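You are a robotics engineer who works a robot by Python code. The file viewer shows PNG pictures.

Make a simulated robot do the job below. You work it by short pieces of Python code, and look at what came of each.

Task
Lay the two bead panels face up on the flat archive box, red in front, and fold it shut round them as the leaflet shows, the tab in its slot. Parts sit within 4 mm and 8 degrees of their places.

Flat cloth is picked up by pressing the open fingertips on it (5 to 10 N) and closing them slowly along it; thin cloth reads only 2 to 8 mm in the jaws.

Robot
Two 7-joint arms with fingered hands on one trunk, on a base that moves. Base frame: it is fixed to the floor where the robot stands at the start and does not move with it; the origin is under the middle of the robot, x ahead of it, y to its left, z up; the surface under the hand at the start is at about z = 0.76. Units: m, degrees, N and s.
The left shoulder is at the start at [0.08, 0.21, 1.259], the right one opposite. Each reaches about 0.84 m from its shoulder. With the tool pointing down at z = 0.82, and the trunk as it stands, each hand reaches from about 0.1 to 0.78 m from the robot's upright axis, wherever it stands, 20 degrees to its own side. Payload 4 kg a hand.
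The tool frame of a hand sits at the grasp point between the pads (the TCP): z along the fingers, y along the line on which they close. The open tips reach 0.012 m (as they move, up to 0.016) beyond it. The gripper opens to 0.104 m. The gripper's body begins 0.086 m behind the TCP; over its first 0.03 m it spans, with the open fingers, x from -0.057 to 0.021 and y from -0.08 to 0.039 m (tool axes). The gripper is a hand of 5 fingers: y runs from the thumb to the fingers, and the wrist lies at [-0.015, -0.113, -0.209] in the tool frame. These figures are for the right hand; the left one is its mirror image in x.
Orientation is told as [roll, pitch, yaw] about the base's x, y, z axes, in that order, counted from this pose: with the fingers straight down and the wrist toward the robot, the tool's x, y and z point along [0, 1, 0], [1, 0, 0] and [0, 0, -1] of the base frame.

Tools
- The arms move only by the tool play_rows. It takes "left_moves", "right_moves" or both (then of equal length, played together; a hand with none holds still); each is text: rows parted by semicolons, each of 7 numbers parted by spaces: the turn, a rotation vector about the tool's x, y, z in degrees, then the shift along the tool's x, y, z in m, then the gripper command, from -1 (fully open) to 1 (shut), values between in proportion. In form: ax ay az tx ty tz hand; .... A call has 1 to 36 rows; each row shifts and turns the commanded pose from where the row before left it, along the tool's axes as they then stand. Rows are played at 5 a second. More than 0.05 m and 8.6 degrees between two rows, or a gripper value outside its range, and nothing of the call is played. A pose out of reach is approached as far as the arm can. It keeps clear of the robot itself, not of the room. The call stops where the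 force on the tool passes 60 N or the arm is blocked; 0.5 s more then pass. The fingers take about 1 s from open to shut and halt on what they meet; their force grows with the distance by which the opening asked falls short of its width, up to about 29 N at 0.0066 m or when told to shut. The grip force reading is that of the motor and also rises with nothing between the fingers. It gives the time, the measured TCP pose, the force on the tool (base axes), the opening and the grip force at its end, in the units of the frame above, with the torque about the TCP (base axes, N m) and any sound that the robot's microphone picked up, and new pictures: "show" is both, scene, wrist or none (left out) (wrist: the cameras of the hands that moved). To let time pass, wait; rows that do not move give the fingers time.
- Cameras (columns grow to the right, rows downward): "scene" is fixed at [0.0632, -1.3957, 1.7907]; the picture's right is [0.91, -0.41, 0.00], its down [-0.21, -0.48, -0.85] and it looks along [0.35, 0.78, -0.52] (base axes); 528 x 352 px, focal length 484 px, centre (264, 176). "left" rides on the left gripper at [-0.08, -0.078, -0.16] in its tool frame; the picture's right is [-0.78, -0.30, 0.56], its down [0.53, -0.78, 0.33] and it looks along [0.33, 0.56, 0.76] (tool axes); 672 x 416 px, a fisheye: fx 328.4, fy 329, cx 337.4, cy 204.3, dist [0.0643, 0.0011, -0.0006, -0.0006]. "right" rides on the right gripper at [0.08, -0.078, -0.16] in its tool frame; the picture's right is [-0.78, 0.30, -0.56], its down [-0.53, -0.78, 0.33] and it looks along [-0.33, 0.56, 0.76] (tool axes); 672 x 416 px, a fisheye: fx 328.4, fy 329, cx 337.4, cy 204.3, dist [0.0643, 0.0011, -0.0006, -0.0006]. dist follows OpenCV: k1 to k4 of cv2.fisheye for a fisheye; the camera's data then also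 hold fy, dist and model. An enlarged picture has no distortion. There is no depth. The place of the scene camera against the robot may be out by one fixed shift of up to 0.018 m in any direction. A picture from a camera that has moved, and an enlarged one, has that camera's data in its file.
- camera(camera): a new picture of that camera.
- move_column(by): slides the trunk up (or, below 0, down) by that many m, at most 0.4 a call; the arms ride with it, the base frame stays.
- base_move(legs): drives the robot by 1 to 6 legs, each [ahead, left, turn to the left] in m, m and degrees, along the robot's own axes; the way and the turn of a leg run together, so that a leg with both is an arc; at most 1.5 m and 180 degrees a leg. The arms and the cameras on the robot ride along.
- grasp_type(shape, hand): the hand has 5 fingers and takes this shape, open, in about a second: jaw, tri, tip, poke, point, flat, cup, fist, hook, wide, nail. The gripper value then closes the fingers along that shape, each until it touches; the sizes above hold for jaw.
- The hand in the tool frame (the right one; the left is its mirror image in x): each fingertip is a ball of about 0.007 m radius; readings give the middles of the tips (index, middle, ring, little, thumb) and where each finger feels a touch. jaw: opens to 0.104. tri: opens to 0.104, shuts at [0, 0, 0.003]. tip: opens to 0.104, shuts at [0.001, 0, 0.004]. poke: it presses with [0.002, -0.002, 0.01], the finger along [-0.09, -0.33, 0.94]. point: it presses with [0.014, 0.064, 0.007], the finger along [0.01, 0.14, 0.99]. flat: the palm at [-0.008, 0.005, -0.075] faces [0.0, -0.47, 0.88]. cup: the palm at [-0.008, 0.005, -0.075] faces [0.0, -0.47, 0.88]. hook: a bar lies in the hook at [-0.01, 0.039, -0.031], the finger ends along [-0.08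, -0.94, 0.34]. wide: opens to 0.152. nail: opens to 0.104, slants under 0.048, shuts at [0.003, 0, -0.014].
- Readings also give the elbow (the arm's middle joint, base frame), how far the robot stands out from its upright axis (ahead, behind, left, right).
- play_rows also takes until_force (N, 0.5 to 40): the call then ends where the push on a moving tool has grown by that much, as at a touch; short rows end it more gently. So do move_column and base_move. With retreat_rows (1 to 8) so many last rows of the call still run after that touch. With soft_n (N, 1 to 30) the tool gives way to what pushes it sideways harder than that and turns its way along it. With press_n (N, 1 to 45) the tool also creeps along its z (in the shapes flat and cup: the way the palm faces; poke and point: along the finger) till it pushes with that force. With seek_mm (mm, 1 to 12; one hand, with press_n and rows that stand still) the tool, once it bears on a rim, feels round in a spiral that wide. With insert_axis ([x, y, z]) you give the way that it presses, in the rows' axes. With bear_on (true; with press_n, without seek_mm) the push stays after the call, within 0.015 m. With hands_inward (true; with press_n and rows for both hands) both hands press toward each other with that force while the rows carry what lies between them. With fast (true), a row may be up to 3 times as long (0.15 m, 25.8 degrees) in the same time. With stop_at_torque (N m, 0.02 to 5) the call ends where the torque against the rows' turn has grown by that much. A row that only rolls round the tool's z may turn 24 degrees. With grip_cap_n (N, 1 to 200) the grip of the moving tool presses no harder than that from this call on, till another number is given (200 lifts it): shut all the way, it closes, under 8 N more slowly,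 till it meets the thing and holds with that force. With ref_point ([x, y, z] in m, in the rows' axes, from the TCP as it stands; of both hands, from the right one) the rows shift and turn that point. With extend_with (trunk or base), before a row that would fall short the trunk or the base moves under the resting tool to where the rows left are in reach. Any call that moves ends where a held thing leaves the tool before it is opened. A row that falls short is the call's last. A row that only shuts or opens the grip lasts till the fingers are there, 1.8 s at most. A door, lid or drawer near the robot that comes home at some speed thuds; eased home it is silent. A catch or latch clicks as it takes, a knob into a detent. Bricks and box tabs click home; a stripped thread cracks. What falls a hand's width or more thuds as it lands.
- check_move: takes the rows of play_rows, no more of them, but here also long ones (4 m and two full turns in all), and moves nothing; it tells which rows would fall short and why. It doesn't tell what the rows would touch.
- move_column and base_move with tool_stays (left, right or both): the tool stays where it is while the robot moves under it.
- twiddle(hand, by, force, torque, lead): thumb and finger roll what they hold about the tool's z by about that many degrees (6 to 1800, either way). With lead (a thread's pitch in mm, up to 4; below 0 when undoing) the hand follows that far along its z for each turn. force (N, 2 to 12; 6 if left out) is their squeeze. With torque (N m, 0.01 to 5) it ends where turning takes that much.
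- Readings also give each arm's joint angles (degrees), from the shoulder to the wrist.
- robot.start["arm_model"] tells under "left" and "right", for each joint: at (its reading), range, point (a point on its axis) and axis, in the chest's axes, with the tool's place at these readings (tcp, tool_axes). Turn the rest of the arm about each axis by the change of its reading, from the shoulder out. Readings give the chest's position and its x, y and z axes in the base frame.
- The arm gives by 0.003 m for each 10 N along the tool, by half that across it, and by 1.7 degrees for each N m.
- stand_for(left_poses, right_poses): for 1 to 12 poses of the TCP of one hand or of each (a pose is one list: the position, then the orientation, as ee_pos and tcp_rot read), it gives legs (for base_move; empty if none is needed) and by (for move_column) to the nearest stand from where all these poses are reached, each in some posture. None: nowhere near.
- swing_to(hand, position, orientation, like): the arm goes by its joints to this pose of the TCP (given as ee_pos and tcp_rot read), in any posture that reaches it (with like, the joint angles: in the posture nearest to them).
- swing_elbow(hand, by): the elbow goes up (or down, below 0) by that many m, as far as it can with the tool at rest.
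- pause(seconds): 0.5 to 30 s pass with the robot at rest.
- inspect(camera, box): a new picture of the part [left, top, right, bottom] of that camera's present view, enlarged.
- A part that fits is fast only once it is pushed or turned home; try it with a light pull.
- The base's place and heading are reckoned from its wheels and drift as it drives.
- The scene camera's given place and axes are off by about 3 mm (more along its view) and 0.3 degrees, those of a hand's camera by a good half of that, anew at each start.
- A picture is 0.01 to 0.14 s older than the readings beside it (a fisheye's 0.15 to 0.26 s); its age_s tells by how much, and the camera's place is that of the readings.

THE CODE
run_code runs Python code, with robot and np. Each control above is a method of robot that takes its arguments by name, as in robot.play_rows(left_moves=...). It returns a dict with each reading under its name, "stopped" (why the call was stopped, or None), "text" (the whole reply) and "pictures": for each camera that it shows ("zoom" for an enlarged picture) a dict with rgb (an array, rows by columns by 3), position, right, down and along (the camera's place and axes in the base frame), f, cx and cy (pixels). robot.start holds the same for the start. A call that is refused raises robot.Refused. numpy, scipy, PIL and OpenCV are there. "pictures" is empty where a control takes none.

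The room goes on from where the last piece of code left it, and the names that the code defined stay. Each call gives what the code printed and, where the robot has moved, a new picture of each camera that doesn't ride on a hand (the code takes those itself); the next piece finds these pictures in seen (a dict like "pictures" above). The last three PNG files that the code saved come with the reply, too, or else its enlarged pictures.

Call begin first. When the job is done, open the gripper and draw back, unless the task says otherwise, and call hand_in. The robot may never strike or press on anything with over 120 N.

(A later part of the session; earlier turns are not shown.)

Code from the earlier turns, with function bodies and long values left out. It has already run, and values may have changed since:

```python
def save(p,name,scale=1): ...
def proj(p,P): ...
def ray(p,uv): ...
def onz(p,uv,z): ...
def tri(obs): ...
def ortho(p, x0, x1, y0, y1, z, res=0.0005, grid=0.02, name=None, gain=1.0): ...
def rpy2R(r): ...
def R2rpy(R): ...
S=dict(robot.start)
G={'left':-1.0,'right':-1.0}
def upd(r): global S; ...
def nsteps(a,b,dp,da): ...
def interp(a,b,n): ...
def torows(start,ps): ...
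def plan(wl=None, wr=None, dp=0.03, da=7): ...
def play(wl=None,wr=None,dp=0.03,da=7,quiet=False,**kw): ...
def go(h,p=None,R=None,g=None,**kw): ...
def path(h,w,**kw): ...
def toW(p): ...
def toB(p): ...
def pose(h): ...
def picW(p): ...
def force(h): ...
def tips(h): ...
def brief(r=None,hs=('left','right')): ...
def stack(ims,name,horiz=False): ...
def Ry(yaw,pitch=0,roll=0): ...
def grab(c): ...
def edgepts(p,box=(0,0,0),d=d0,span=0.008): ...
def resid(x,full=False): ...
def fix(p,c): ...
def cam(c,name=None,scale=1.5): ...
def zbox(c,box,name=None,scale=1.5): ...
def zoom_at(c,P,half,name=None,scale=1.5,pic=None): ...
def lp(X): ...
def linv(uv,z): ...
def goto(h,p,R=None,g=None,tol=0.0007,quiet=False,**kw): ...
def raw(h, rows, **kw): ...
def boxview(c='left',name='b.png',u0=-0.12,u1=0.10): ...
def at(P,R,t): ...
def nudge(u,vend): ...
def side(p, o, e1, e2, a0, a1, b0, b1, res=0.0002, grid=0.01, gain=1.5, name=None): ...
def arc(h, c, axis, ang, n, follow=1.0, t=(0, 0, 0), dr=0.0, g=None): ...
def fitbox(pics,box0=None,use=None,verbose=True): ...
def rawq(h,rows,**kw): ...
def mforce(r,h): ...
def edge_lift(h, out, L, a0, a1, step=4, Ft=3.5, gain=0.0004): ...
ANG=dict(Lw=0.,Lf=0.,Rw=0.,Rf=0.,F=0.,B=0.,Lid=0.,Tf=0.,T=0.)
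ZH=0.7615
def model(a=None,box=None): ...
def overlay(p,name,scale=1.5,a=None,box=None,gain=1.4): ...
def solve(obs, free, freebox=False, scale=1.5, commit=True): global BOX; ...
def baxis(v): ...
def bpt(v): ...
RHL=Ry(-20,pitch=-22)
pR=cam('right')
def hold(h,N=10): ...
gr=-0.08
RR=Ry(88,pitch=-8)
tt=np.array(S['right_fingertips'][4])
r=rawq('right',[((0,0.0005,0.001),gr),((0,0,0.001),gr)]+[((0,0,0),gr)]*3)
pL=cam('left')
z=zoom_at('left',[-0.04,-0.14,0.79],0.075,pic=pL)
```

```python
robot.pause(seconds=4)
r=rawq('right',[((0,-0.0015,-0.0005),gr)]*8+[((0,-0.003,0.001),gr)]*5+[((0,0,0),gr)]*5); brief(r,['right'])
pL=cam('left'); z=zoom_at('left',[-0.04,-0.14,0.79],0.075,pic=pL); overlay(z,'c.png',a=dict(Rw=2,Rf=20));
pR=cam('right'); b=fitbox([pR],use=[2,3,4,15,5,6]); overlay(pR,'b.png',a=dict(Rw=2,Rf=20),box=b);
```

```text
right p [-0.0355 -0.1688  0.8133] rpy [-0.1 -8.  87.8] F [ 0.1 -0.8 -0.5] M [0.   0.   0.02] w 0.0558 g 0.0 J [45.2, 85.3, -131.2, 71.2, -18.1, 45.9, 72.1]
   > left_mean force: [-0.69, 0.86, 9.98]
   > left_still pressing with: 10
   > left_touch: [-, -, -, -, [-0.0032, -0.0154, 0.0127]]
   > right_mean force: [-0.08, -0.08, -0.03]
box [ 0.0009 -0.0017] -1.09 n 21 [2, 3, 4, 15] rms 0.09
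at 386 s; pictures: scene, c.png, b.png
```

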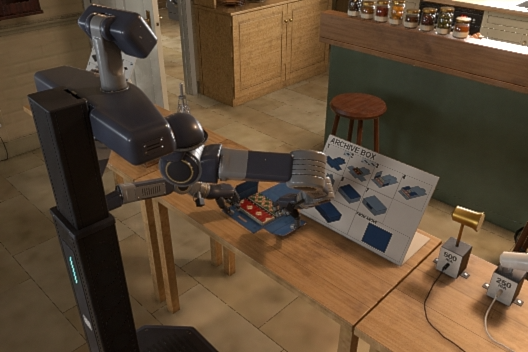

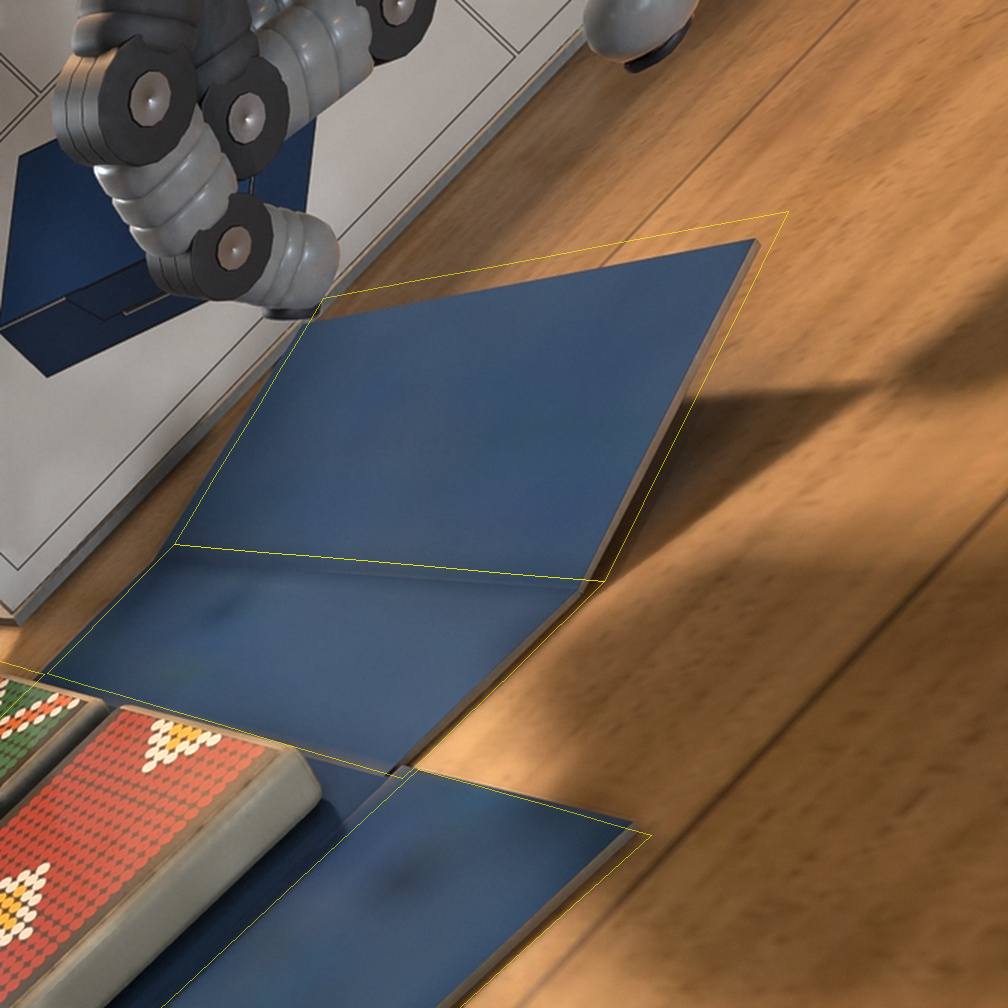

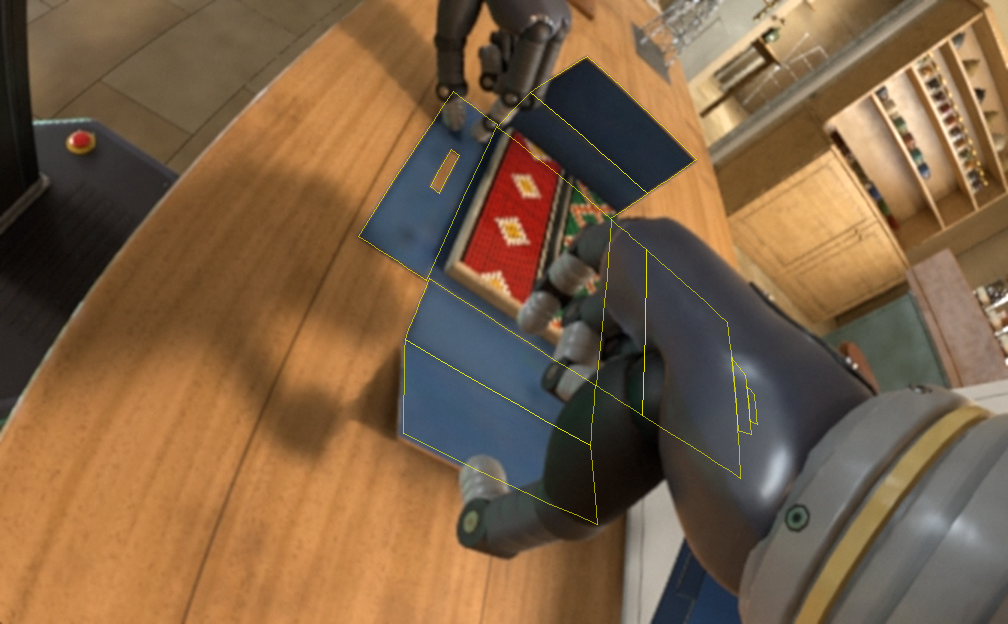

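```python
BOX=b; R=Ry(89,pitch=-8); tt=np.array(S['right_fingertips'][4])
goto('right',at([0.0,-0.211,0.81],R,tt),R,quiet=True)
goto('right',at([0.0,-0.209,0.7705],R,tt),R)
go('right',at([0.0,-0.183,0.7705],R,tt),R,dp=0.004)
r=path('right',arc('right',bpt([0,-0.0885,ZH]),baxis([-1,0,0]),30,8,follow=0.0,t=tt,dr=-0.002)+[(None,None)]*2)
pL=cam('left'); z=zoom_at('left',[-0.04,-0.12,0.80],0.085,pic=pL); overlay(z,'c.png',a=dict(Rw=22,Rf=27));
```

```text
right p [ 0.0008 -0.1722  0.7664] rpy [ 0. -8. 89.] F [ 1.2 -0.6 -0.1] M [-0.   -0.01  0.04] w 0.0558 g 0.1 J [38.6, 74.8, -127.2, 52.1, -21.4, 54.0, 68.9]
   > left_still pressing with: 10
   > left_touch: [-, -, -, -, [-0.0027, -0.0151, 0.012]]
right p [-0.0008 -0.1466  0.765 ] rpy [ 0.  -7.9 89. ] F [-0.8 -0.8  2.2] M [-0.07 -0.02 -0.01] w 0.0558 g 0.1 J [36.5, 74.6, -127.1, 54.1, -21.6, 50.6, 70.9]
   > left_still pressing with: 10
   > left_touch: [-, -, -, -, [-0.0034, -0.014, 0.0118]]
   > right_touch: [-, -, -, -, [-0.0027, -0.033, 0.0]]
right p [ 0.0004 -0.1285  0.8091] rpy [ 0. -8. 89.] F [-0.6  0.  -1. ] M [ 0.02 -0.01 -0.05] w 0.0564 g 0.0 J [36.9, 81.4, -126.6, 62.4, -21.2, 48.1, 76.7]
   > left_mean force: [-1.44, 0.46, 10.24]
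   > left_still pressing with: 10
   > left_touch: [-, -, -, -, [-0.0038, -0.0141, 0.0119]]
   > right_mean force: [0.14, -0.22, -1.09]
   > right_touch: [-, -, -, -, [0.0004, -0.0303, -0.0124]]
at 393 s; pictures: scene, c.png
```

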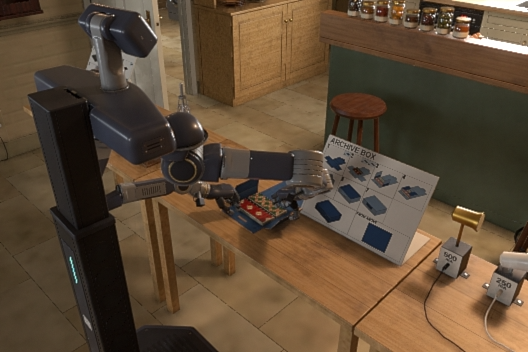

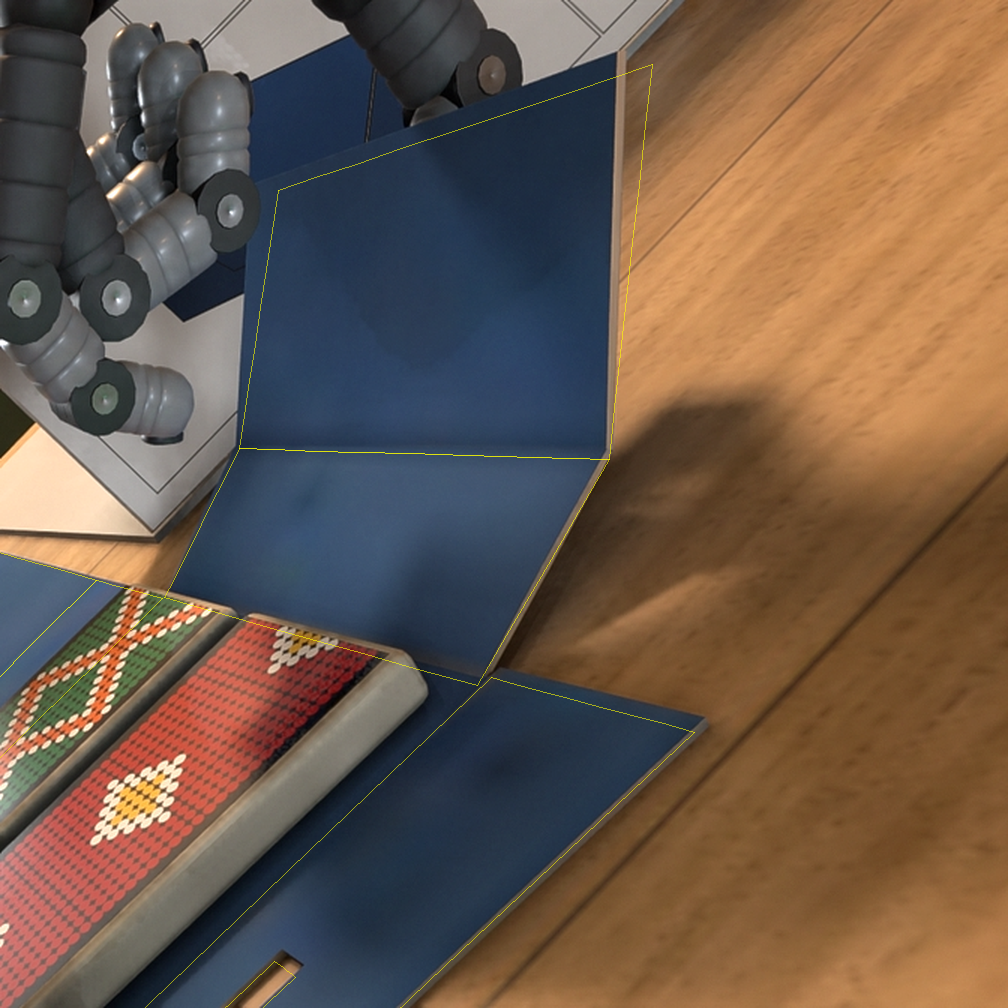

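```python
hR=bpt([0,-0.0885,ZH]); aR=baxis([-1,0,0])
r=path('right',arc('right',hR,aR,35,9,follow=0.0,t=tt))
# narrow, keeping the thumb tip where it is
p,R=pose('right'); q=p+R@tt; t2=np.array([0.002,-0.0222,-0.0154])
w=[(q-R@(tt+(t2-tt)*f),R,-0.08+0.53*f) for f in (0.2,0.4,0.6,0.8,1,1,1)]
path('right',w); tt=np.array(S['right_fingertips'][4]); print(tt,tips('right')[4],q)
r=path('right',arc('right',hR,aR,42,12,follow=0.15,t=tt)+[(None,None)]*3)
print(tips('right')[[0,4]])
pL=cam('left'); z=zoom_at('left',[-0.04,-0.07,0.81],0.085,pic=pL); overlay(z,'c.png',a=dict(Rw=101,Rf=26));
pR=cam('right','b.png')
```

```text
right p [ 0.     -0.0847  0.843 ] rpy [-0.  -8.  89.1] F [ 0.2 -0.9 -0.5] M [ 0.02 -0.01  0.02] w 0.0559 g 0.1 J [33.3, 86.4, -125.8, 68.1, -20.5, 43.9, 83.4]
   > left_still pressing with: 10
   > left_touch: [-, -, -, -, [-0.0026, -0.0153, 0.0123]]
   > right_touch: [-, -, -, -, [-0.0006, -0.0298, -0.0076]]
right p [ 0.0046 -0.098   0.8359] rpy [ 0. -8. 89.] F [-0.5 -0.3 -0.8] M [-0.02  0.01  0.01] w 0.0301 g 0.1 J [34.0, 85.0, -125.7, 65.6, -20.6, 45.8, 81.6]
   > left_mean force: [-1.42, 0.61, 9.03]
   > left_still pressing with: 10
   > left_touch: [-, -, -, -, [-0.0032, -0.0144, 0.0121]]
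   > right_mean force: [0.29, -0.03, 0.05]
   > right_touch: [-, -, -, -, [0.0022, -0.0161, -0.0146]]
[ 0.0023 -0.0231 -0.0153] [ 0.0019 -0.123   0.8478] [ 0.     -0.1222  0.8472]
right p [ 0.0033 -0.033   0.832 ] rpy [ 0.1 -1.3 89.1] F [-0.  -0.7  0.6] M [-0.03  0.01  0.02] w 0.0286 g 0.1 J [21.1, 89.1, -130.1, 67.0, -22.1, 37.2, 94.0]
   > left_mean force: [-1.07, 0.31, 11.11]
   > left_still pressing with: 10
   > left_touch: [-, -, -, -, [-0.0034, -0.0139, 0.013]]
   > right_mean force: [0.28, -0.33, 0.61]
   > right_touch: [-, -, -, -, [-0.0017, -0.0158, -0.0081]]
[[ 0.0016 -0.0125  0.847 ]
 [ 0.0008 -0.0544  0.8463]]
at 401 s; pictures: scene, c.png, b.png
```

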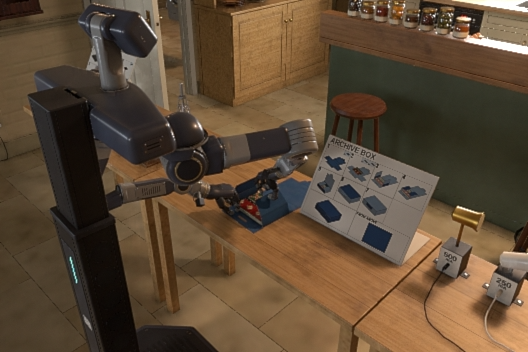

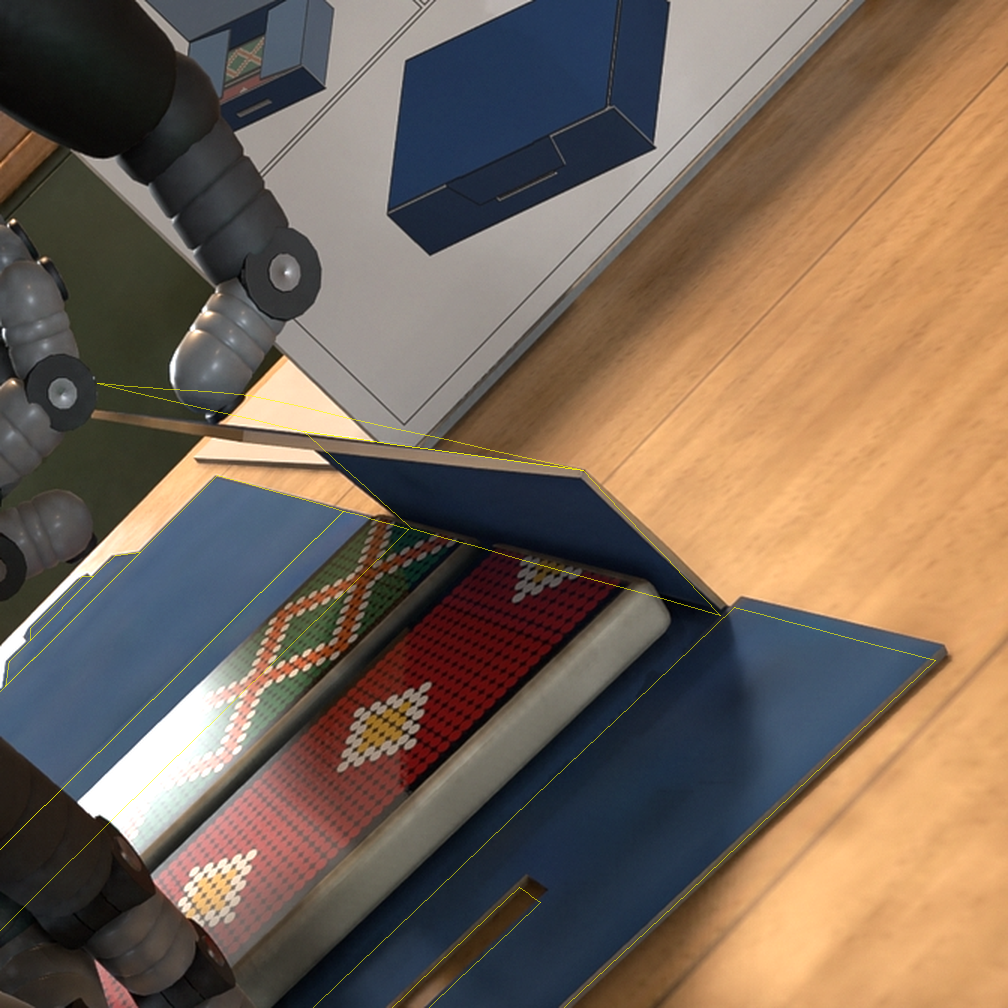

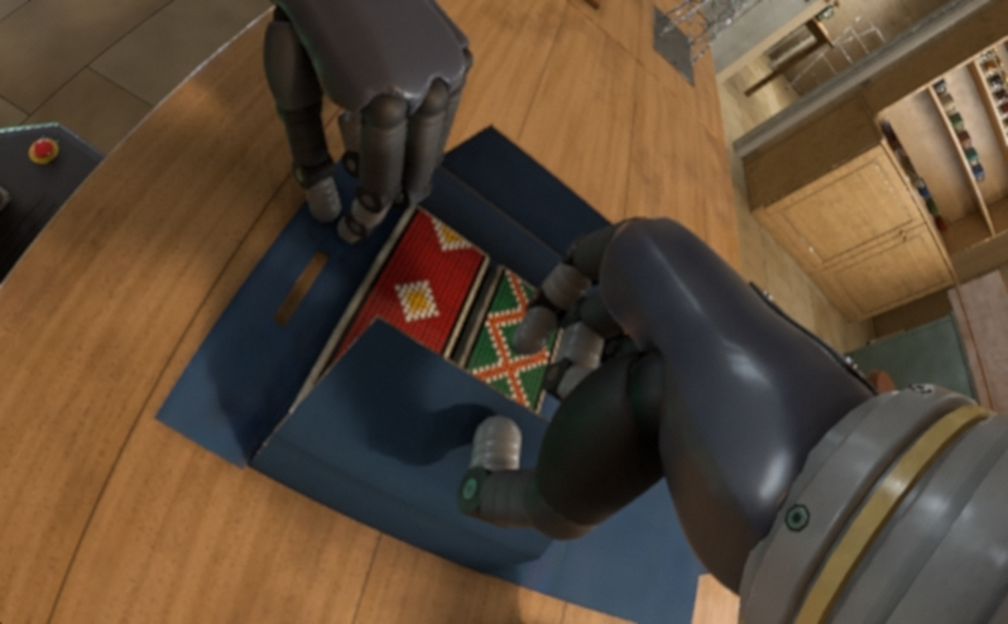

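```python
r=path('right',arc('right',hR,aR,8,4,follow=0.15,t=tt)+[(None,None)]*3)
robot.pause(seconds=15)
pL=cam('left'); z1=zoom_at('left',[-0.04,-0.07,0.81],0.085,pic=pL); overlay(z1,'b.png',a=dict(Rw=111,Rf=26));
r=path('right',arc('right',hR,aR,-36,10,follow=0.15,t=tt)+[(None,None)]*3)
p,R=pose('right'); go('right',p+[0,0,0.05],R)
robot.pause(seconds=3)
pL=cam('left'); z=zoom_at('left',[-0.04,-0.07,0.81],0.085,pic=pL); overlay(z,'c.png',a=dict(Rw=88,Rf=18));
```

```text
right p [ 0.0019 -0.0229  0.8272] rpy [-0.2 -0.6 89. ] F [-0.1 -0.5  0. ] M [-0.01 -0.01  0.03] w 0.0286 g 0.0 J [18.8, 89.0, -130.9, 66.3, -22.4, 35.9, 95.5]
   > left_mean force: [0.13, 0.06, 9.04]
   > left_still pressing with: 10
   > left_touch: [-, -, -, -, [-0.0044, -0.0149, 0.0124]]
   > right_mean force: [0.22, -0.11, 0.67]
   > right_touch: [-, -, -, -, [-0.0019, -0.0163, -0.0067]]
right p [ 0.0037 -0.075   0.8383] rpy [-0.  -5.6 89.2] F [-0.6  0.2  0.7] M [-0.01  0.    0.01] w 0.0283 g 0.1 J [30.0, 87.3, -127.1, 67.5, -21.4, 42.2, 86.3]
   > left_mean force: [0.97, 0.25, 10.11]
   > left_still pressing with: 10
   > left_touch: [-, -, -, -, [-0.003, -0.0142, 0.0115]]
   > right_mean force: [-0.2, -0.2, 1.07]
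   > right_touch: [-, [-0.0102, 0.0, -0.0245], -, -, -]
right p [ 0.0028 -0.0762  0.891 ] rpy [-0.  -5.5 89.2] F [ 0.2 -1.  -0.9] M [-0.02 -0.02 -0.01] w 0.0286 g 0.0 J [31.9, 95.1, -125.5, 73.0, -20.1, 43.9, 90.4]
   > left_still pressing with: 10
   > left_touch: [-, -, -, -, [-0.0037, -0.0147, 0.0125]]
at 424 s; pictures: scene, b.png, c.png
```

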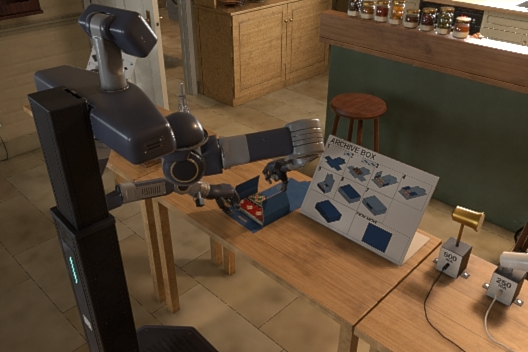

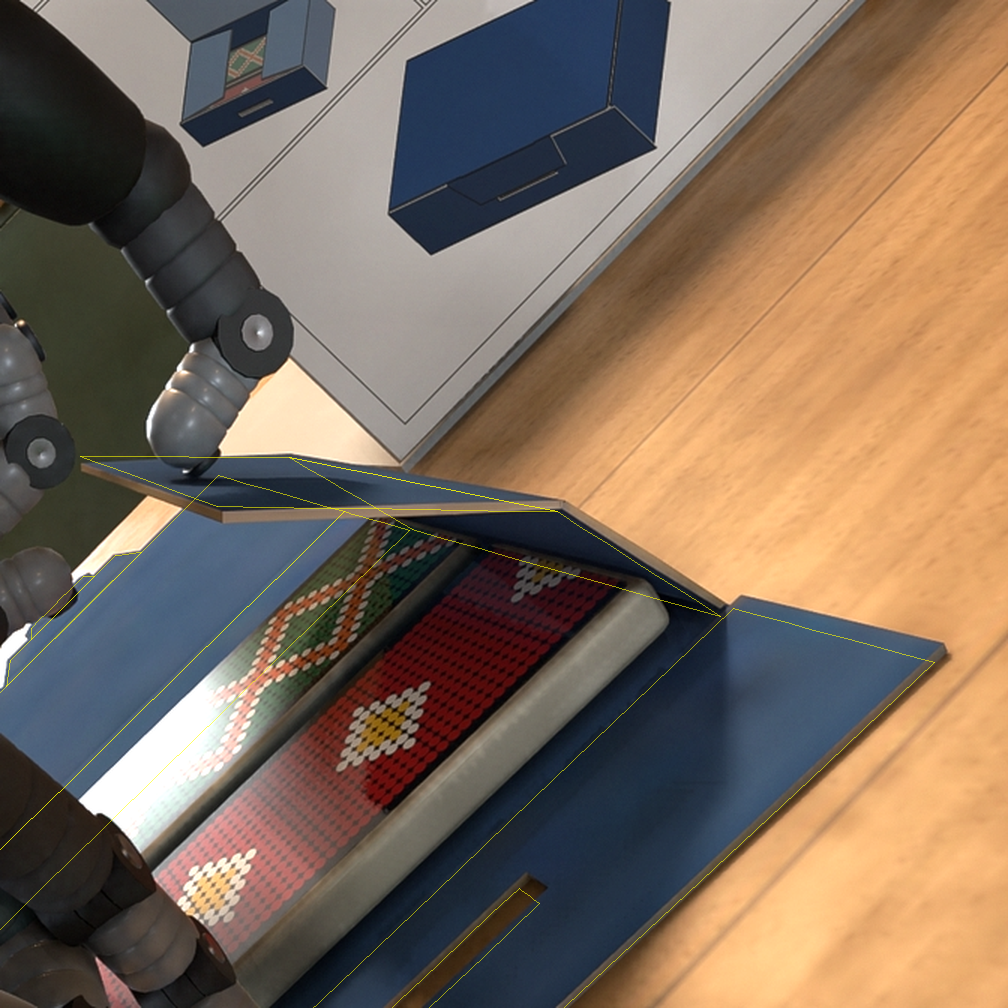

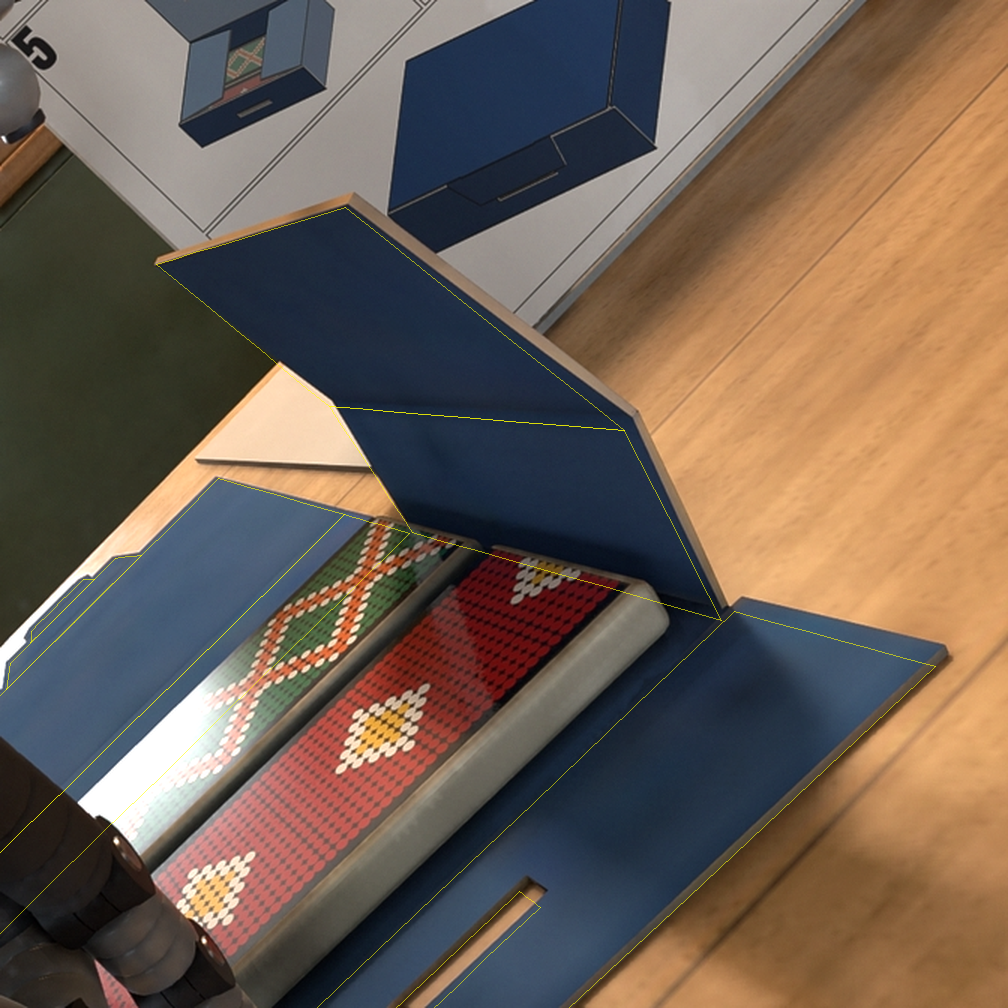

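```python
solve([(z,{'Rw0f':(727,611),'Rw1f':(636,414),'Rf1f':(351,198),'Rf1b':(156,261)})],['Rw','Rf'],True,commit=False)
ANG.update(Rw=86.5,Rf=20)
p,R=pose('right'); goto('right',[0.0,-0.07,0.91],Ry(89,pitch=0),quiet=True)
r=upd(robot.grasp_type(shape='poke',hand='right')); G['right']=-1; print(S['right_fingertips'],S['right_width'])
tp=np.array(S['right_fingertips'][0])
def Tpt(side,phi,psi,u=0.0,s=0.0596):
    o=0.0885+0.044*np.cos(np.radians(phi))+s*np.cos(np.radians(phi+psi)); zz=ZH+0.044*np.sin(np.radians(phi))+s*np.sin(np.radians(phi+psi))
    return bpt([u,side*o,zz])
def ndir(side,a): return baxis([0,side*np.cos(np.radians(a)),np.sin(np.radians(a))])
R=Ry(89,pitch=0)
goto('right',at(Tpt(-1,86.5,20)+ndir(-1,108)*0.014,R,tp),R)
print(tips('right'))
pL=cam('left'); z=zoom_at('left',Tpt(-1,86.5,20),0.06,pic=pL); overlay(z,'c.png');
pR=cam('right'); z=zoom_at('right',Tpt(-1,86.5,20),0.07,pic=pR); overlay(z,'b.png');
```

```text
{'Rw': 86.9, 'Rf': 20.0} box [ 0.001  -0.0033] -0.28 res mm [0.3 0.5 0.7 0.8]
[[0.002, 0.0034, 0.004], [-0.0093, -0.0032, -0.0422], [-0.0255, -0.0068, -0.0496], [-0.0386, -0.0096, -0.0564], [0.0116, 0.0, -0.0387]] 0.0001
right p [ 0.0021 -0.0744  0.8797] rpy [-0.4 -0.1 88.7] F [ 0.3  0.4 -0.2] M [ 0.02  0.   -0.01] w 0.0001 g 0.1 J [27.6, 97.5, -129.3, 73.8, -22.2, 40.4, 95.5]
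   > left_still pressing with: 10
   > left_touch: [-, -, -, -, [-0.0034, -0.0139, 0.0121]]
[[-0.0002 -0.0749  0.876 ]
 [ 0.0102 -0.0789  0.9267]
 [ 0.0262 -0.0816  0.935 ]
 [ 0.0378 -0.0838  0.9418]
 [-0.0048 -0.0776  0.9206]]
at 430 s; pictures: scene, c.png, b.png
```

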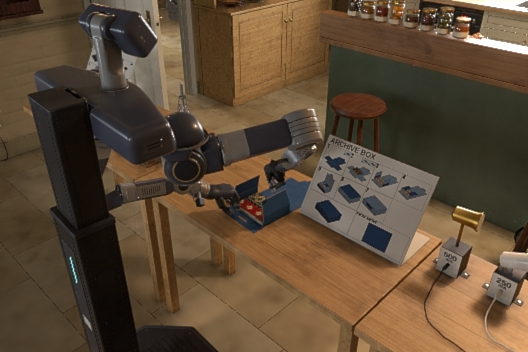

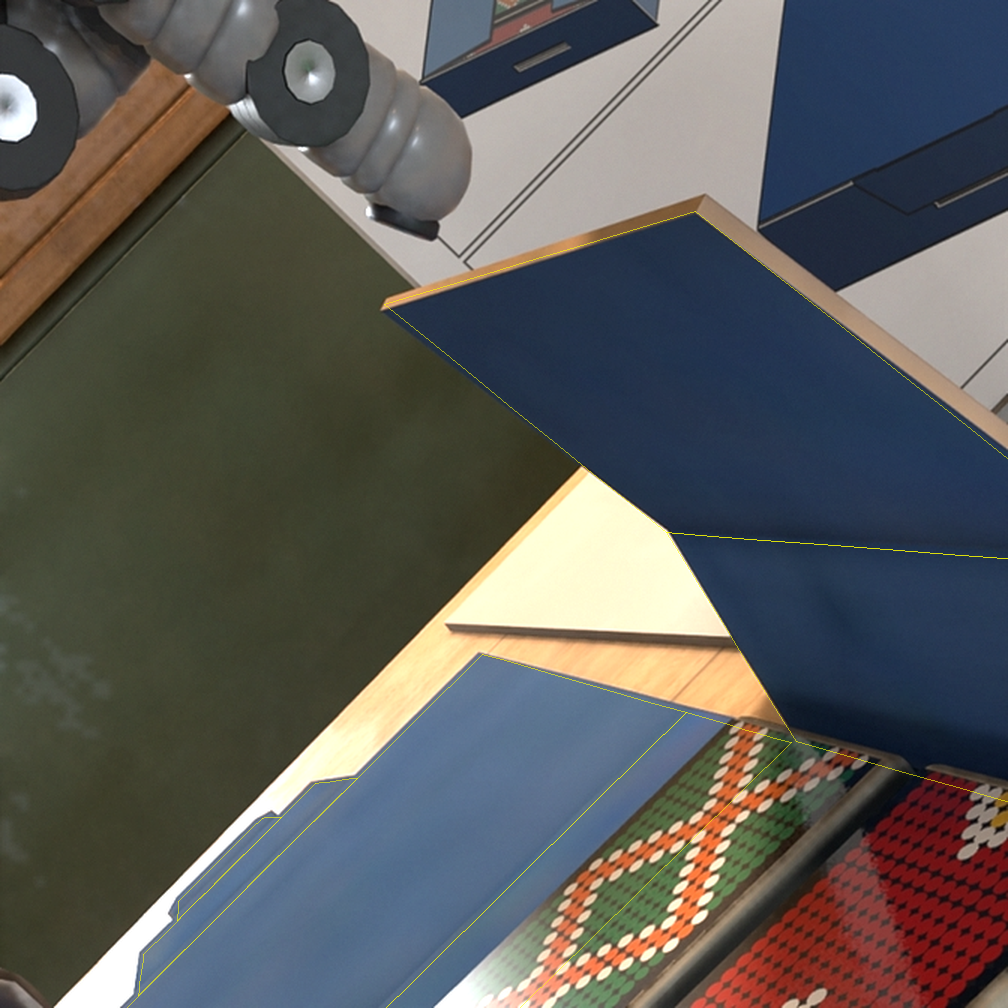

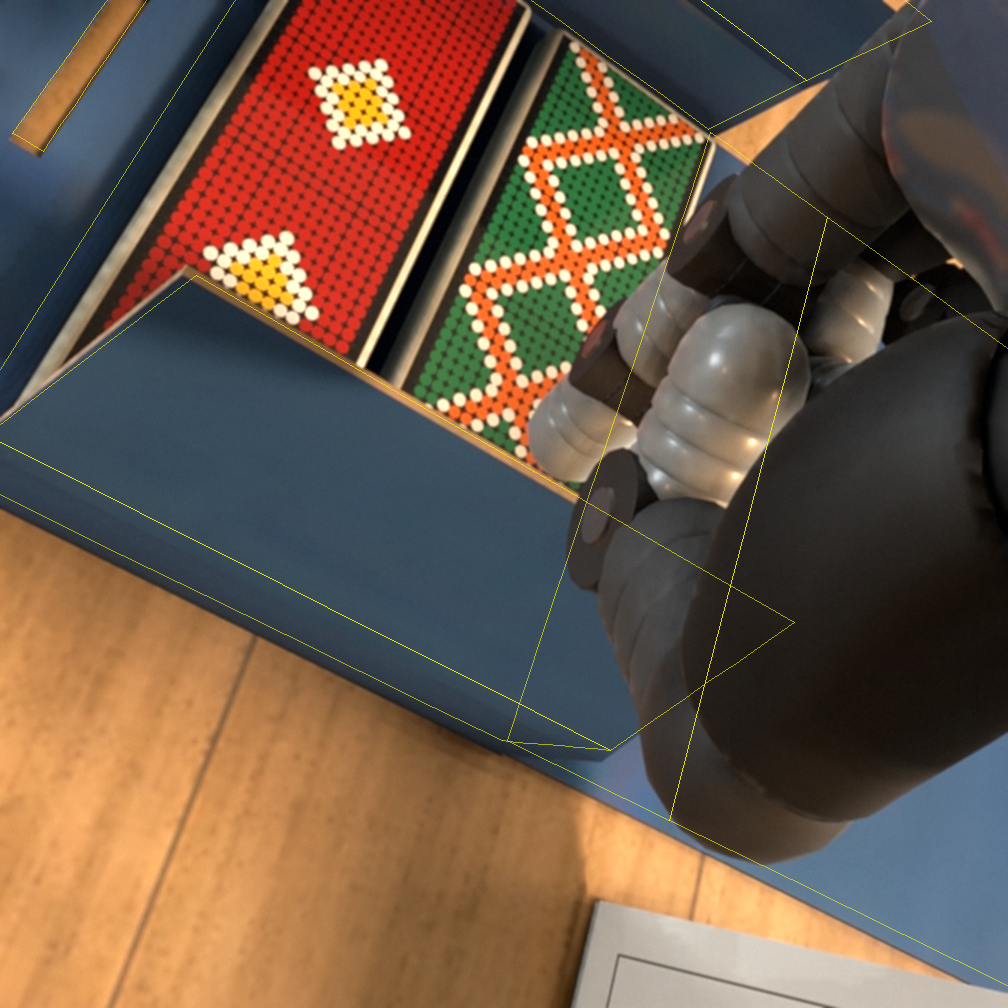

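```python
n0=ndir(-1,106)
r=raw('right',[(-n0*0.001,G['right'])]*16,until_force=1.5)
def fold_rows(side,k0,k1,n,g):
    ks=[np.array(k0)+(np.array(k1,float)-k0)*i/n for i in range(n+1)]
    P=[Tpt(side,*k) for k in ks]
    return [(P[i+1]-P[i],g) for i in range(n)]
g=G['right']
rows=fold_rows(-1,(86.5,20),(81,35),5,g)+fold_rows(-1,(81,35),(83,60),8,g)+[((0,0,0),g)]*3
r=rawq('right',rows); brief(r,['right'])
pL=cam('left'); z=zoom_at('left',[-0.04,-0.07,0.81],0.085,pic=pL); overlay(z,'c.png',a=dict(Rw=83,Rf=60));
```

```text
right p [ 0.0019 -0.079   0.8726] rpy [-0.4 -0.1 88.7] F [-0.9  0.3  1.4] M [0.   0.01 0.  ] w 0.0001 g 0.2 J [27.9, 96.2, -129.6, 73.1, -22.5, 40.3, 94.5]
   > left_still pressing with: 10
   > left_touch: [-, -, -, -, [-0.0023, -0.0139, 0.0123]]
   > right_touch: [[0.0025, 0.0003, 0.0106], -, -, -, -]
   > stopped in row 10 (right hand): the force on the tool changed by as much as was asked; the commanded pose now lies on the row's line, as far along as the tool got
right p [ 0.0039 -0.0496  0.8517] rpy [-0.5 -0.1 88.7] F [0.7 1.5 3.9] M [ 0.04 -0.    0.  ] w 0.0001 g 0.1 J [23.3, 93.2, -130.4, 70.5, -22.8, 37.5, 95.9]
   > left_mean force: [-0.55, -0.04, 10.17]
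   > left_still pressing with: 10
   > left_touch: [-, -, -, -, [-0.003, -0.014, 0.0123]]
   > right_mean force: [-0.7, 1.76, 3.58]
   > right_touch: [[0.0013, 0.0007, 0.0087], -, -, -, -]
at 436 s; pictures: scene, c.png
```

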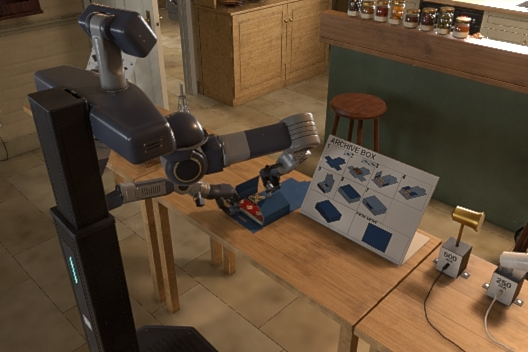

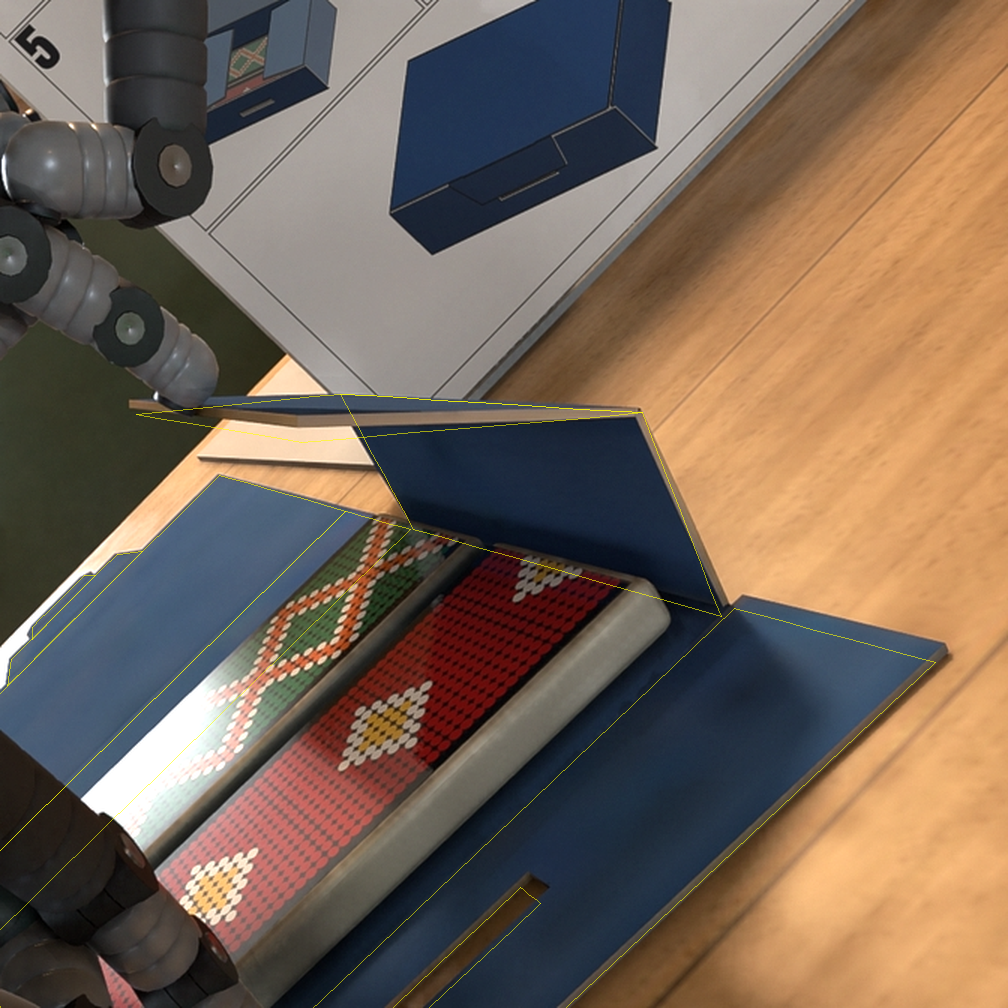

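```python
rows=fold_rows(-1,(83,60),(87,112),16,g)+[((0,0,0),g)]*3
r=rawq('right',rows); brief(r,['right'])
pL=cam('left'); z=zoom_at('left',[-0.04,-0.07,0.81],0.085,pic=pL); overlay(z,'c.png',a=dict(Rw=87,Rf=112));
```

```text
right p [ 0.0035 -0.0374  0.7961] rpy [-0.4 -0.1 88.7] F [-0.3  1.2  0.9] M [0.02 0.02 0.  ] w 0.0001 g 0.1 J [19.9, 84.5, -131.4, 63.4, -23.9, 35.4, 92.7]
   > left_mean force: [-0.42, 0.15, 10.16]
   > left_still pressing with: 10
   > left_touch: [-, -, -, -, [-0.0042, -0.0147, 0.0122]]
   > right_mean force: [-0.26, 1.29, 0.72]
   > right_touch: [[0.0026, 0.0011, 0.009], -, -, -, -]
at 440 s; pictures: scene, c.png
```

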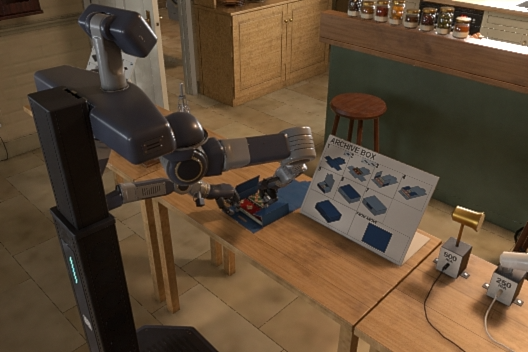

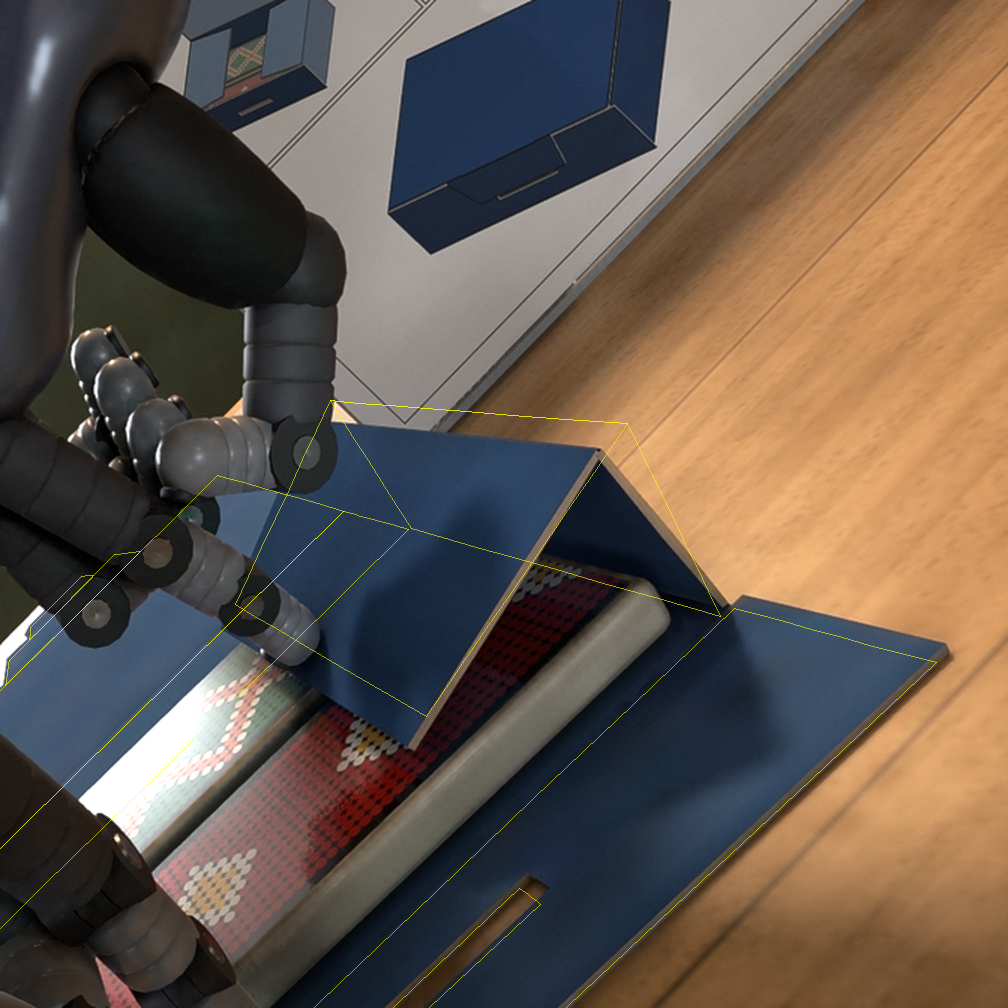

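```python
solve([(z,{'Rw0f':(727,609),'Rw1f':(599,454),'Rf1f':(413,745)})],['Rw','Rf'],True,commit=False)
r=rawq('right',[((0,-0.00125,-0.0005),g)]*4+[((0,0,0),g)]*3); brief(r,['right'])
robot.pause(seconds=14)
pL=cam('left'); z1=zoom_at('left',[-0.04,-0.07,0.81],0.085,pic=pL); overlay(z1,'b.png',a=dict(Rw=92,Rf=112));
r=rawq('right',[((0,0,0.003),g)]*10+[((0,0,0.01),g)]*4); brief(r,['right'])
robot.pause(seconds=4)
pL=cam('left'); z=zoom_at('left',[-0.04,-0.07,0.81],0.085,pic=pL); overlay(z,'c.png',a=dict(Rw=88,Rf=88));
```

```text
{'Rw': 98.0, 'Rf': 104.1} box [ 0.0025 -0.0047] -1.94 res mm [0.  0.3 0.2]
right p [ 0.0044 -0.0423  0.7945] rpy [-0.4 -0.1 88.7] F [0.1 0.3 1.1] M [0.05 0.03 0.02] w 0.0001 g 0.0 J [20.6, 84.3, -131.4, 63.5, -24.0, 35.6, 92.1]
   > left_mean force: [-0.75, 0.44, 10.58]
   > left_still pressing with: 10
   > left_touch: [-, -, -, -, [-0.0044, -0.0153, 0.0119]]
   > right_mean force: [-0.12, 1.2, 0.68]
   > right_touch: [[0.0027, 0.0, 0.0085], -, -, -, -]
right p [ 0.0026 -0.0419  0.8638] rpy [-0.4 -0.1 88.7] F [-0.8 -0.1  0.7] M [-0.03  0.01 -0.03] w 0.0001 g 0.0 J [22.6, 95.2, -130.2, 71.7, -22.5, 37.5, 97.6]
   > left_still pressing with: 10
   > left_touch: [-, -, -, -, [-0.0029, -0.0141, 0.0131]]
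at 463 s; pictures: scene, b.png, c.png
```

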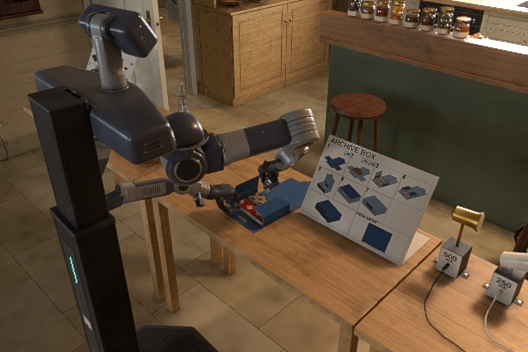

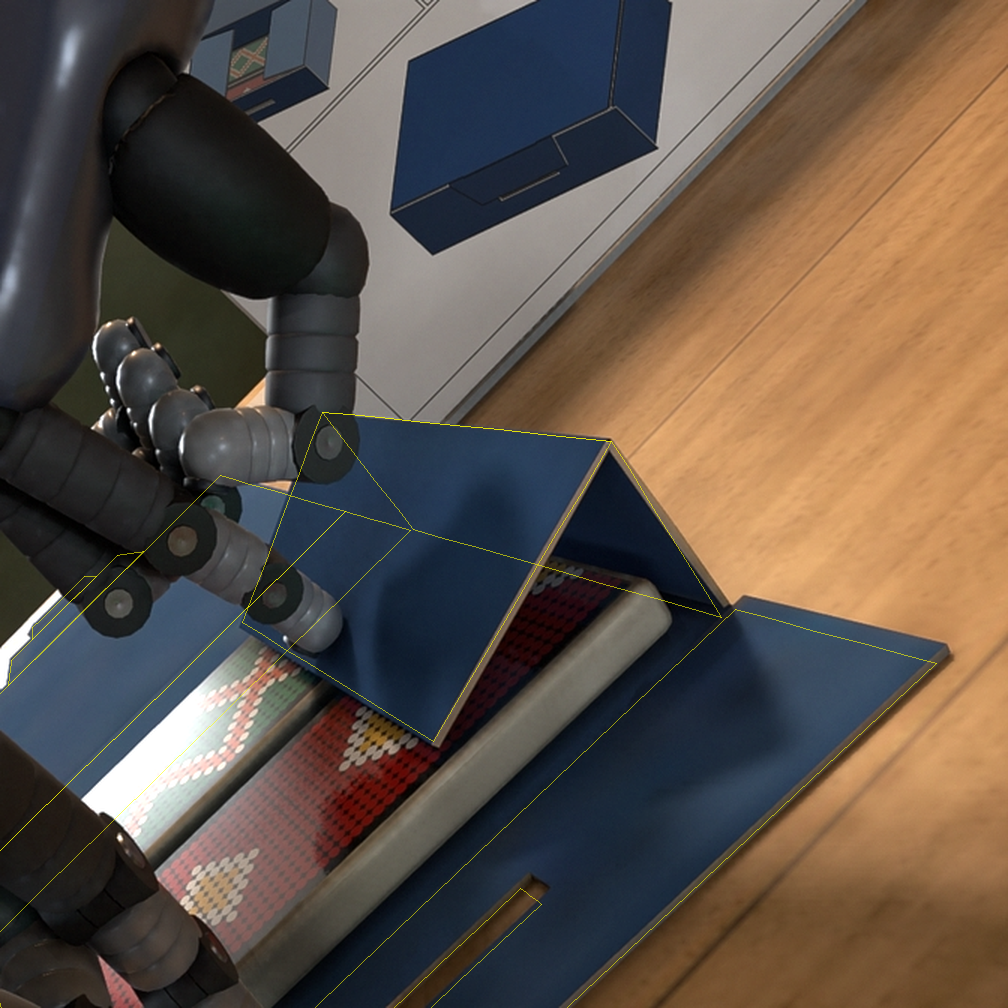

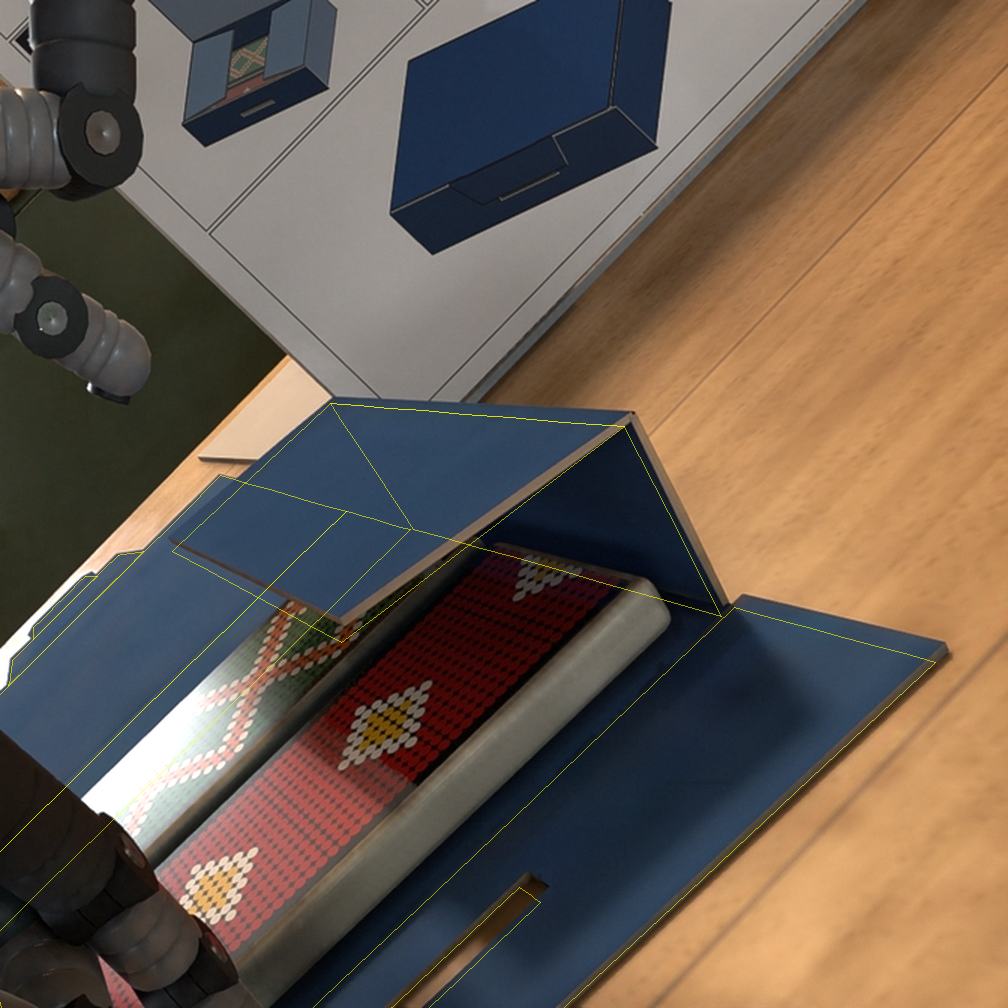

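```python
ANG.update(Rw=87,Rf=86)
raw('left',[((0,0,0.002),0.85)]*4+[((-0.008,0,0.008),0.85)]*5)
goto('left',[-0.13,0.18,0.92],Ry(-40,pitch=-15),g=-1,quiet=True)
r=upd(robot.grasp_type(shape='poke',hand='left')); G['left']=-1
goto('right',[-0.10,-0.08,0.88],Ry(60,pitch=-12),quiet=True)
r=upd(robot.grasp_type(shape='tip',hand='right')); G['right']=-1
RHR=Ry(25,pitch=-22)
path('right',[([-0.11,-0.045,0.83],RHR,0.85)],dp=0.015,da=4)
goto('right',[-0.090,-0.040,0.786],RHR,g=0.85)
print(toW(S['right_elbow']))
hold('right',8)
pR=cam('right'); z=zoom_at('right',[-0.04,0.07,0.81],0.085,pic=pR); overlay(z,'c.png'); overlay(pR,'b.png'); fitbox([pR],use=[2,3,4]);
```

```text
left p [-0.1293  0.0379  0.8217] rpy [ -0.3 -22.1 -20. ] F [ 0.3 -0.2 -0.1] M [-0.01 -0.01 -0.01] w 0.0081 g 0.0 J [24.9, -34.1, -37.9, 113.8, -0.5, -28.5, -22.6]
right p [-0.1088 -0.0485  0.8277] rpy [ -0.3 -21.8  25.5] F [ 0.2 -1.1  0.8] M [ 0.05 -0.01 -0.01] w 0.0077 g 0.1 J [51.3, 62.8, -139.4, 115.0, -28.5, -55.2, 99.6]
right p [-0.0896 -0.0402  0.7858] rpy [  0.3 -21.7  24.8] F [-0.3 -0.2  0. ] M [-0.01 -0.03 -0.01] w 0.0077 g 0.0 J [48.7, 57.9, -138.5, 104.7, -31.7, -50.8, 103.3]
[-0.267  -0.4015  1.0687]
right p [-0.0885 -0.0413  0.7787] rpy [  0.3 -21.7  24.8] F [ 0.5 -0.3  1. ] M [-0.03  0.    0.04] w 0.0088 g 0.0 J [49.1, 57.0, -139.1, 103.4, -33.1, -50.2, 104.1]
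   > right_touch: [-, -, -, -, [0.0033, -0.0142, 0.012]]
   > stopped in row 8 (right hand): the force on the tool changed by as much as was asked; the commanded pose now lies on the row's line, as far along as the tool got
right p [-0.0885 -0.0415  0.7782] rpy [  0.3 -21.7  24.8] F [-1.8 -1.6  8.5] M [-0.06  0.1   0.03] w 0.0096 g 0.0 J [49.2, 56.9, -139.1, 103.2, -33.3, -50.0, 104.2]
   > left_mean force: [0.04, -0.1, -0.06]
   > right_mean force: [-1.14, -1.99, 7.23]
   > right_still pressing with: 8
   > right_touch: [-, -, -, -, [0.0029, -0.0139, 0.0117]]
box [ 0.0038 -0.0015] -1.1 n 20 [2, 3, 4] rms 0.56
at 482 s; pictures: scene, c.png, b.png
```

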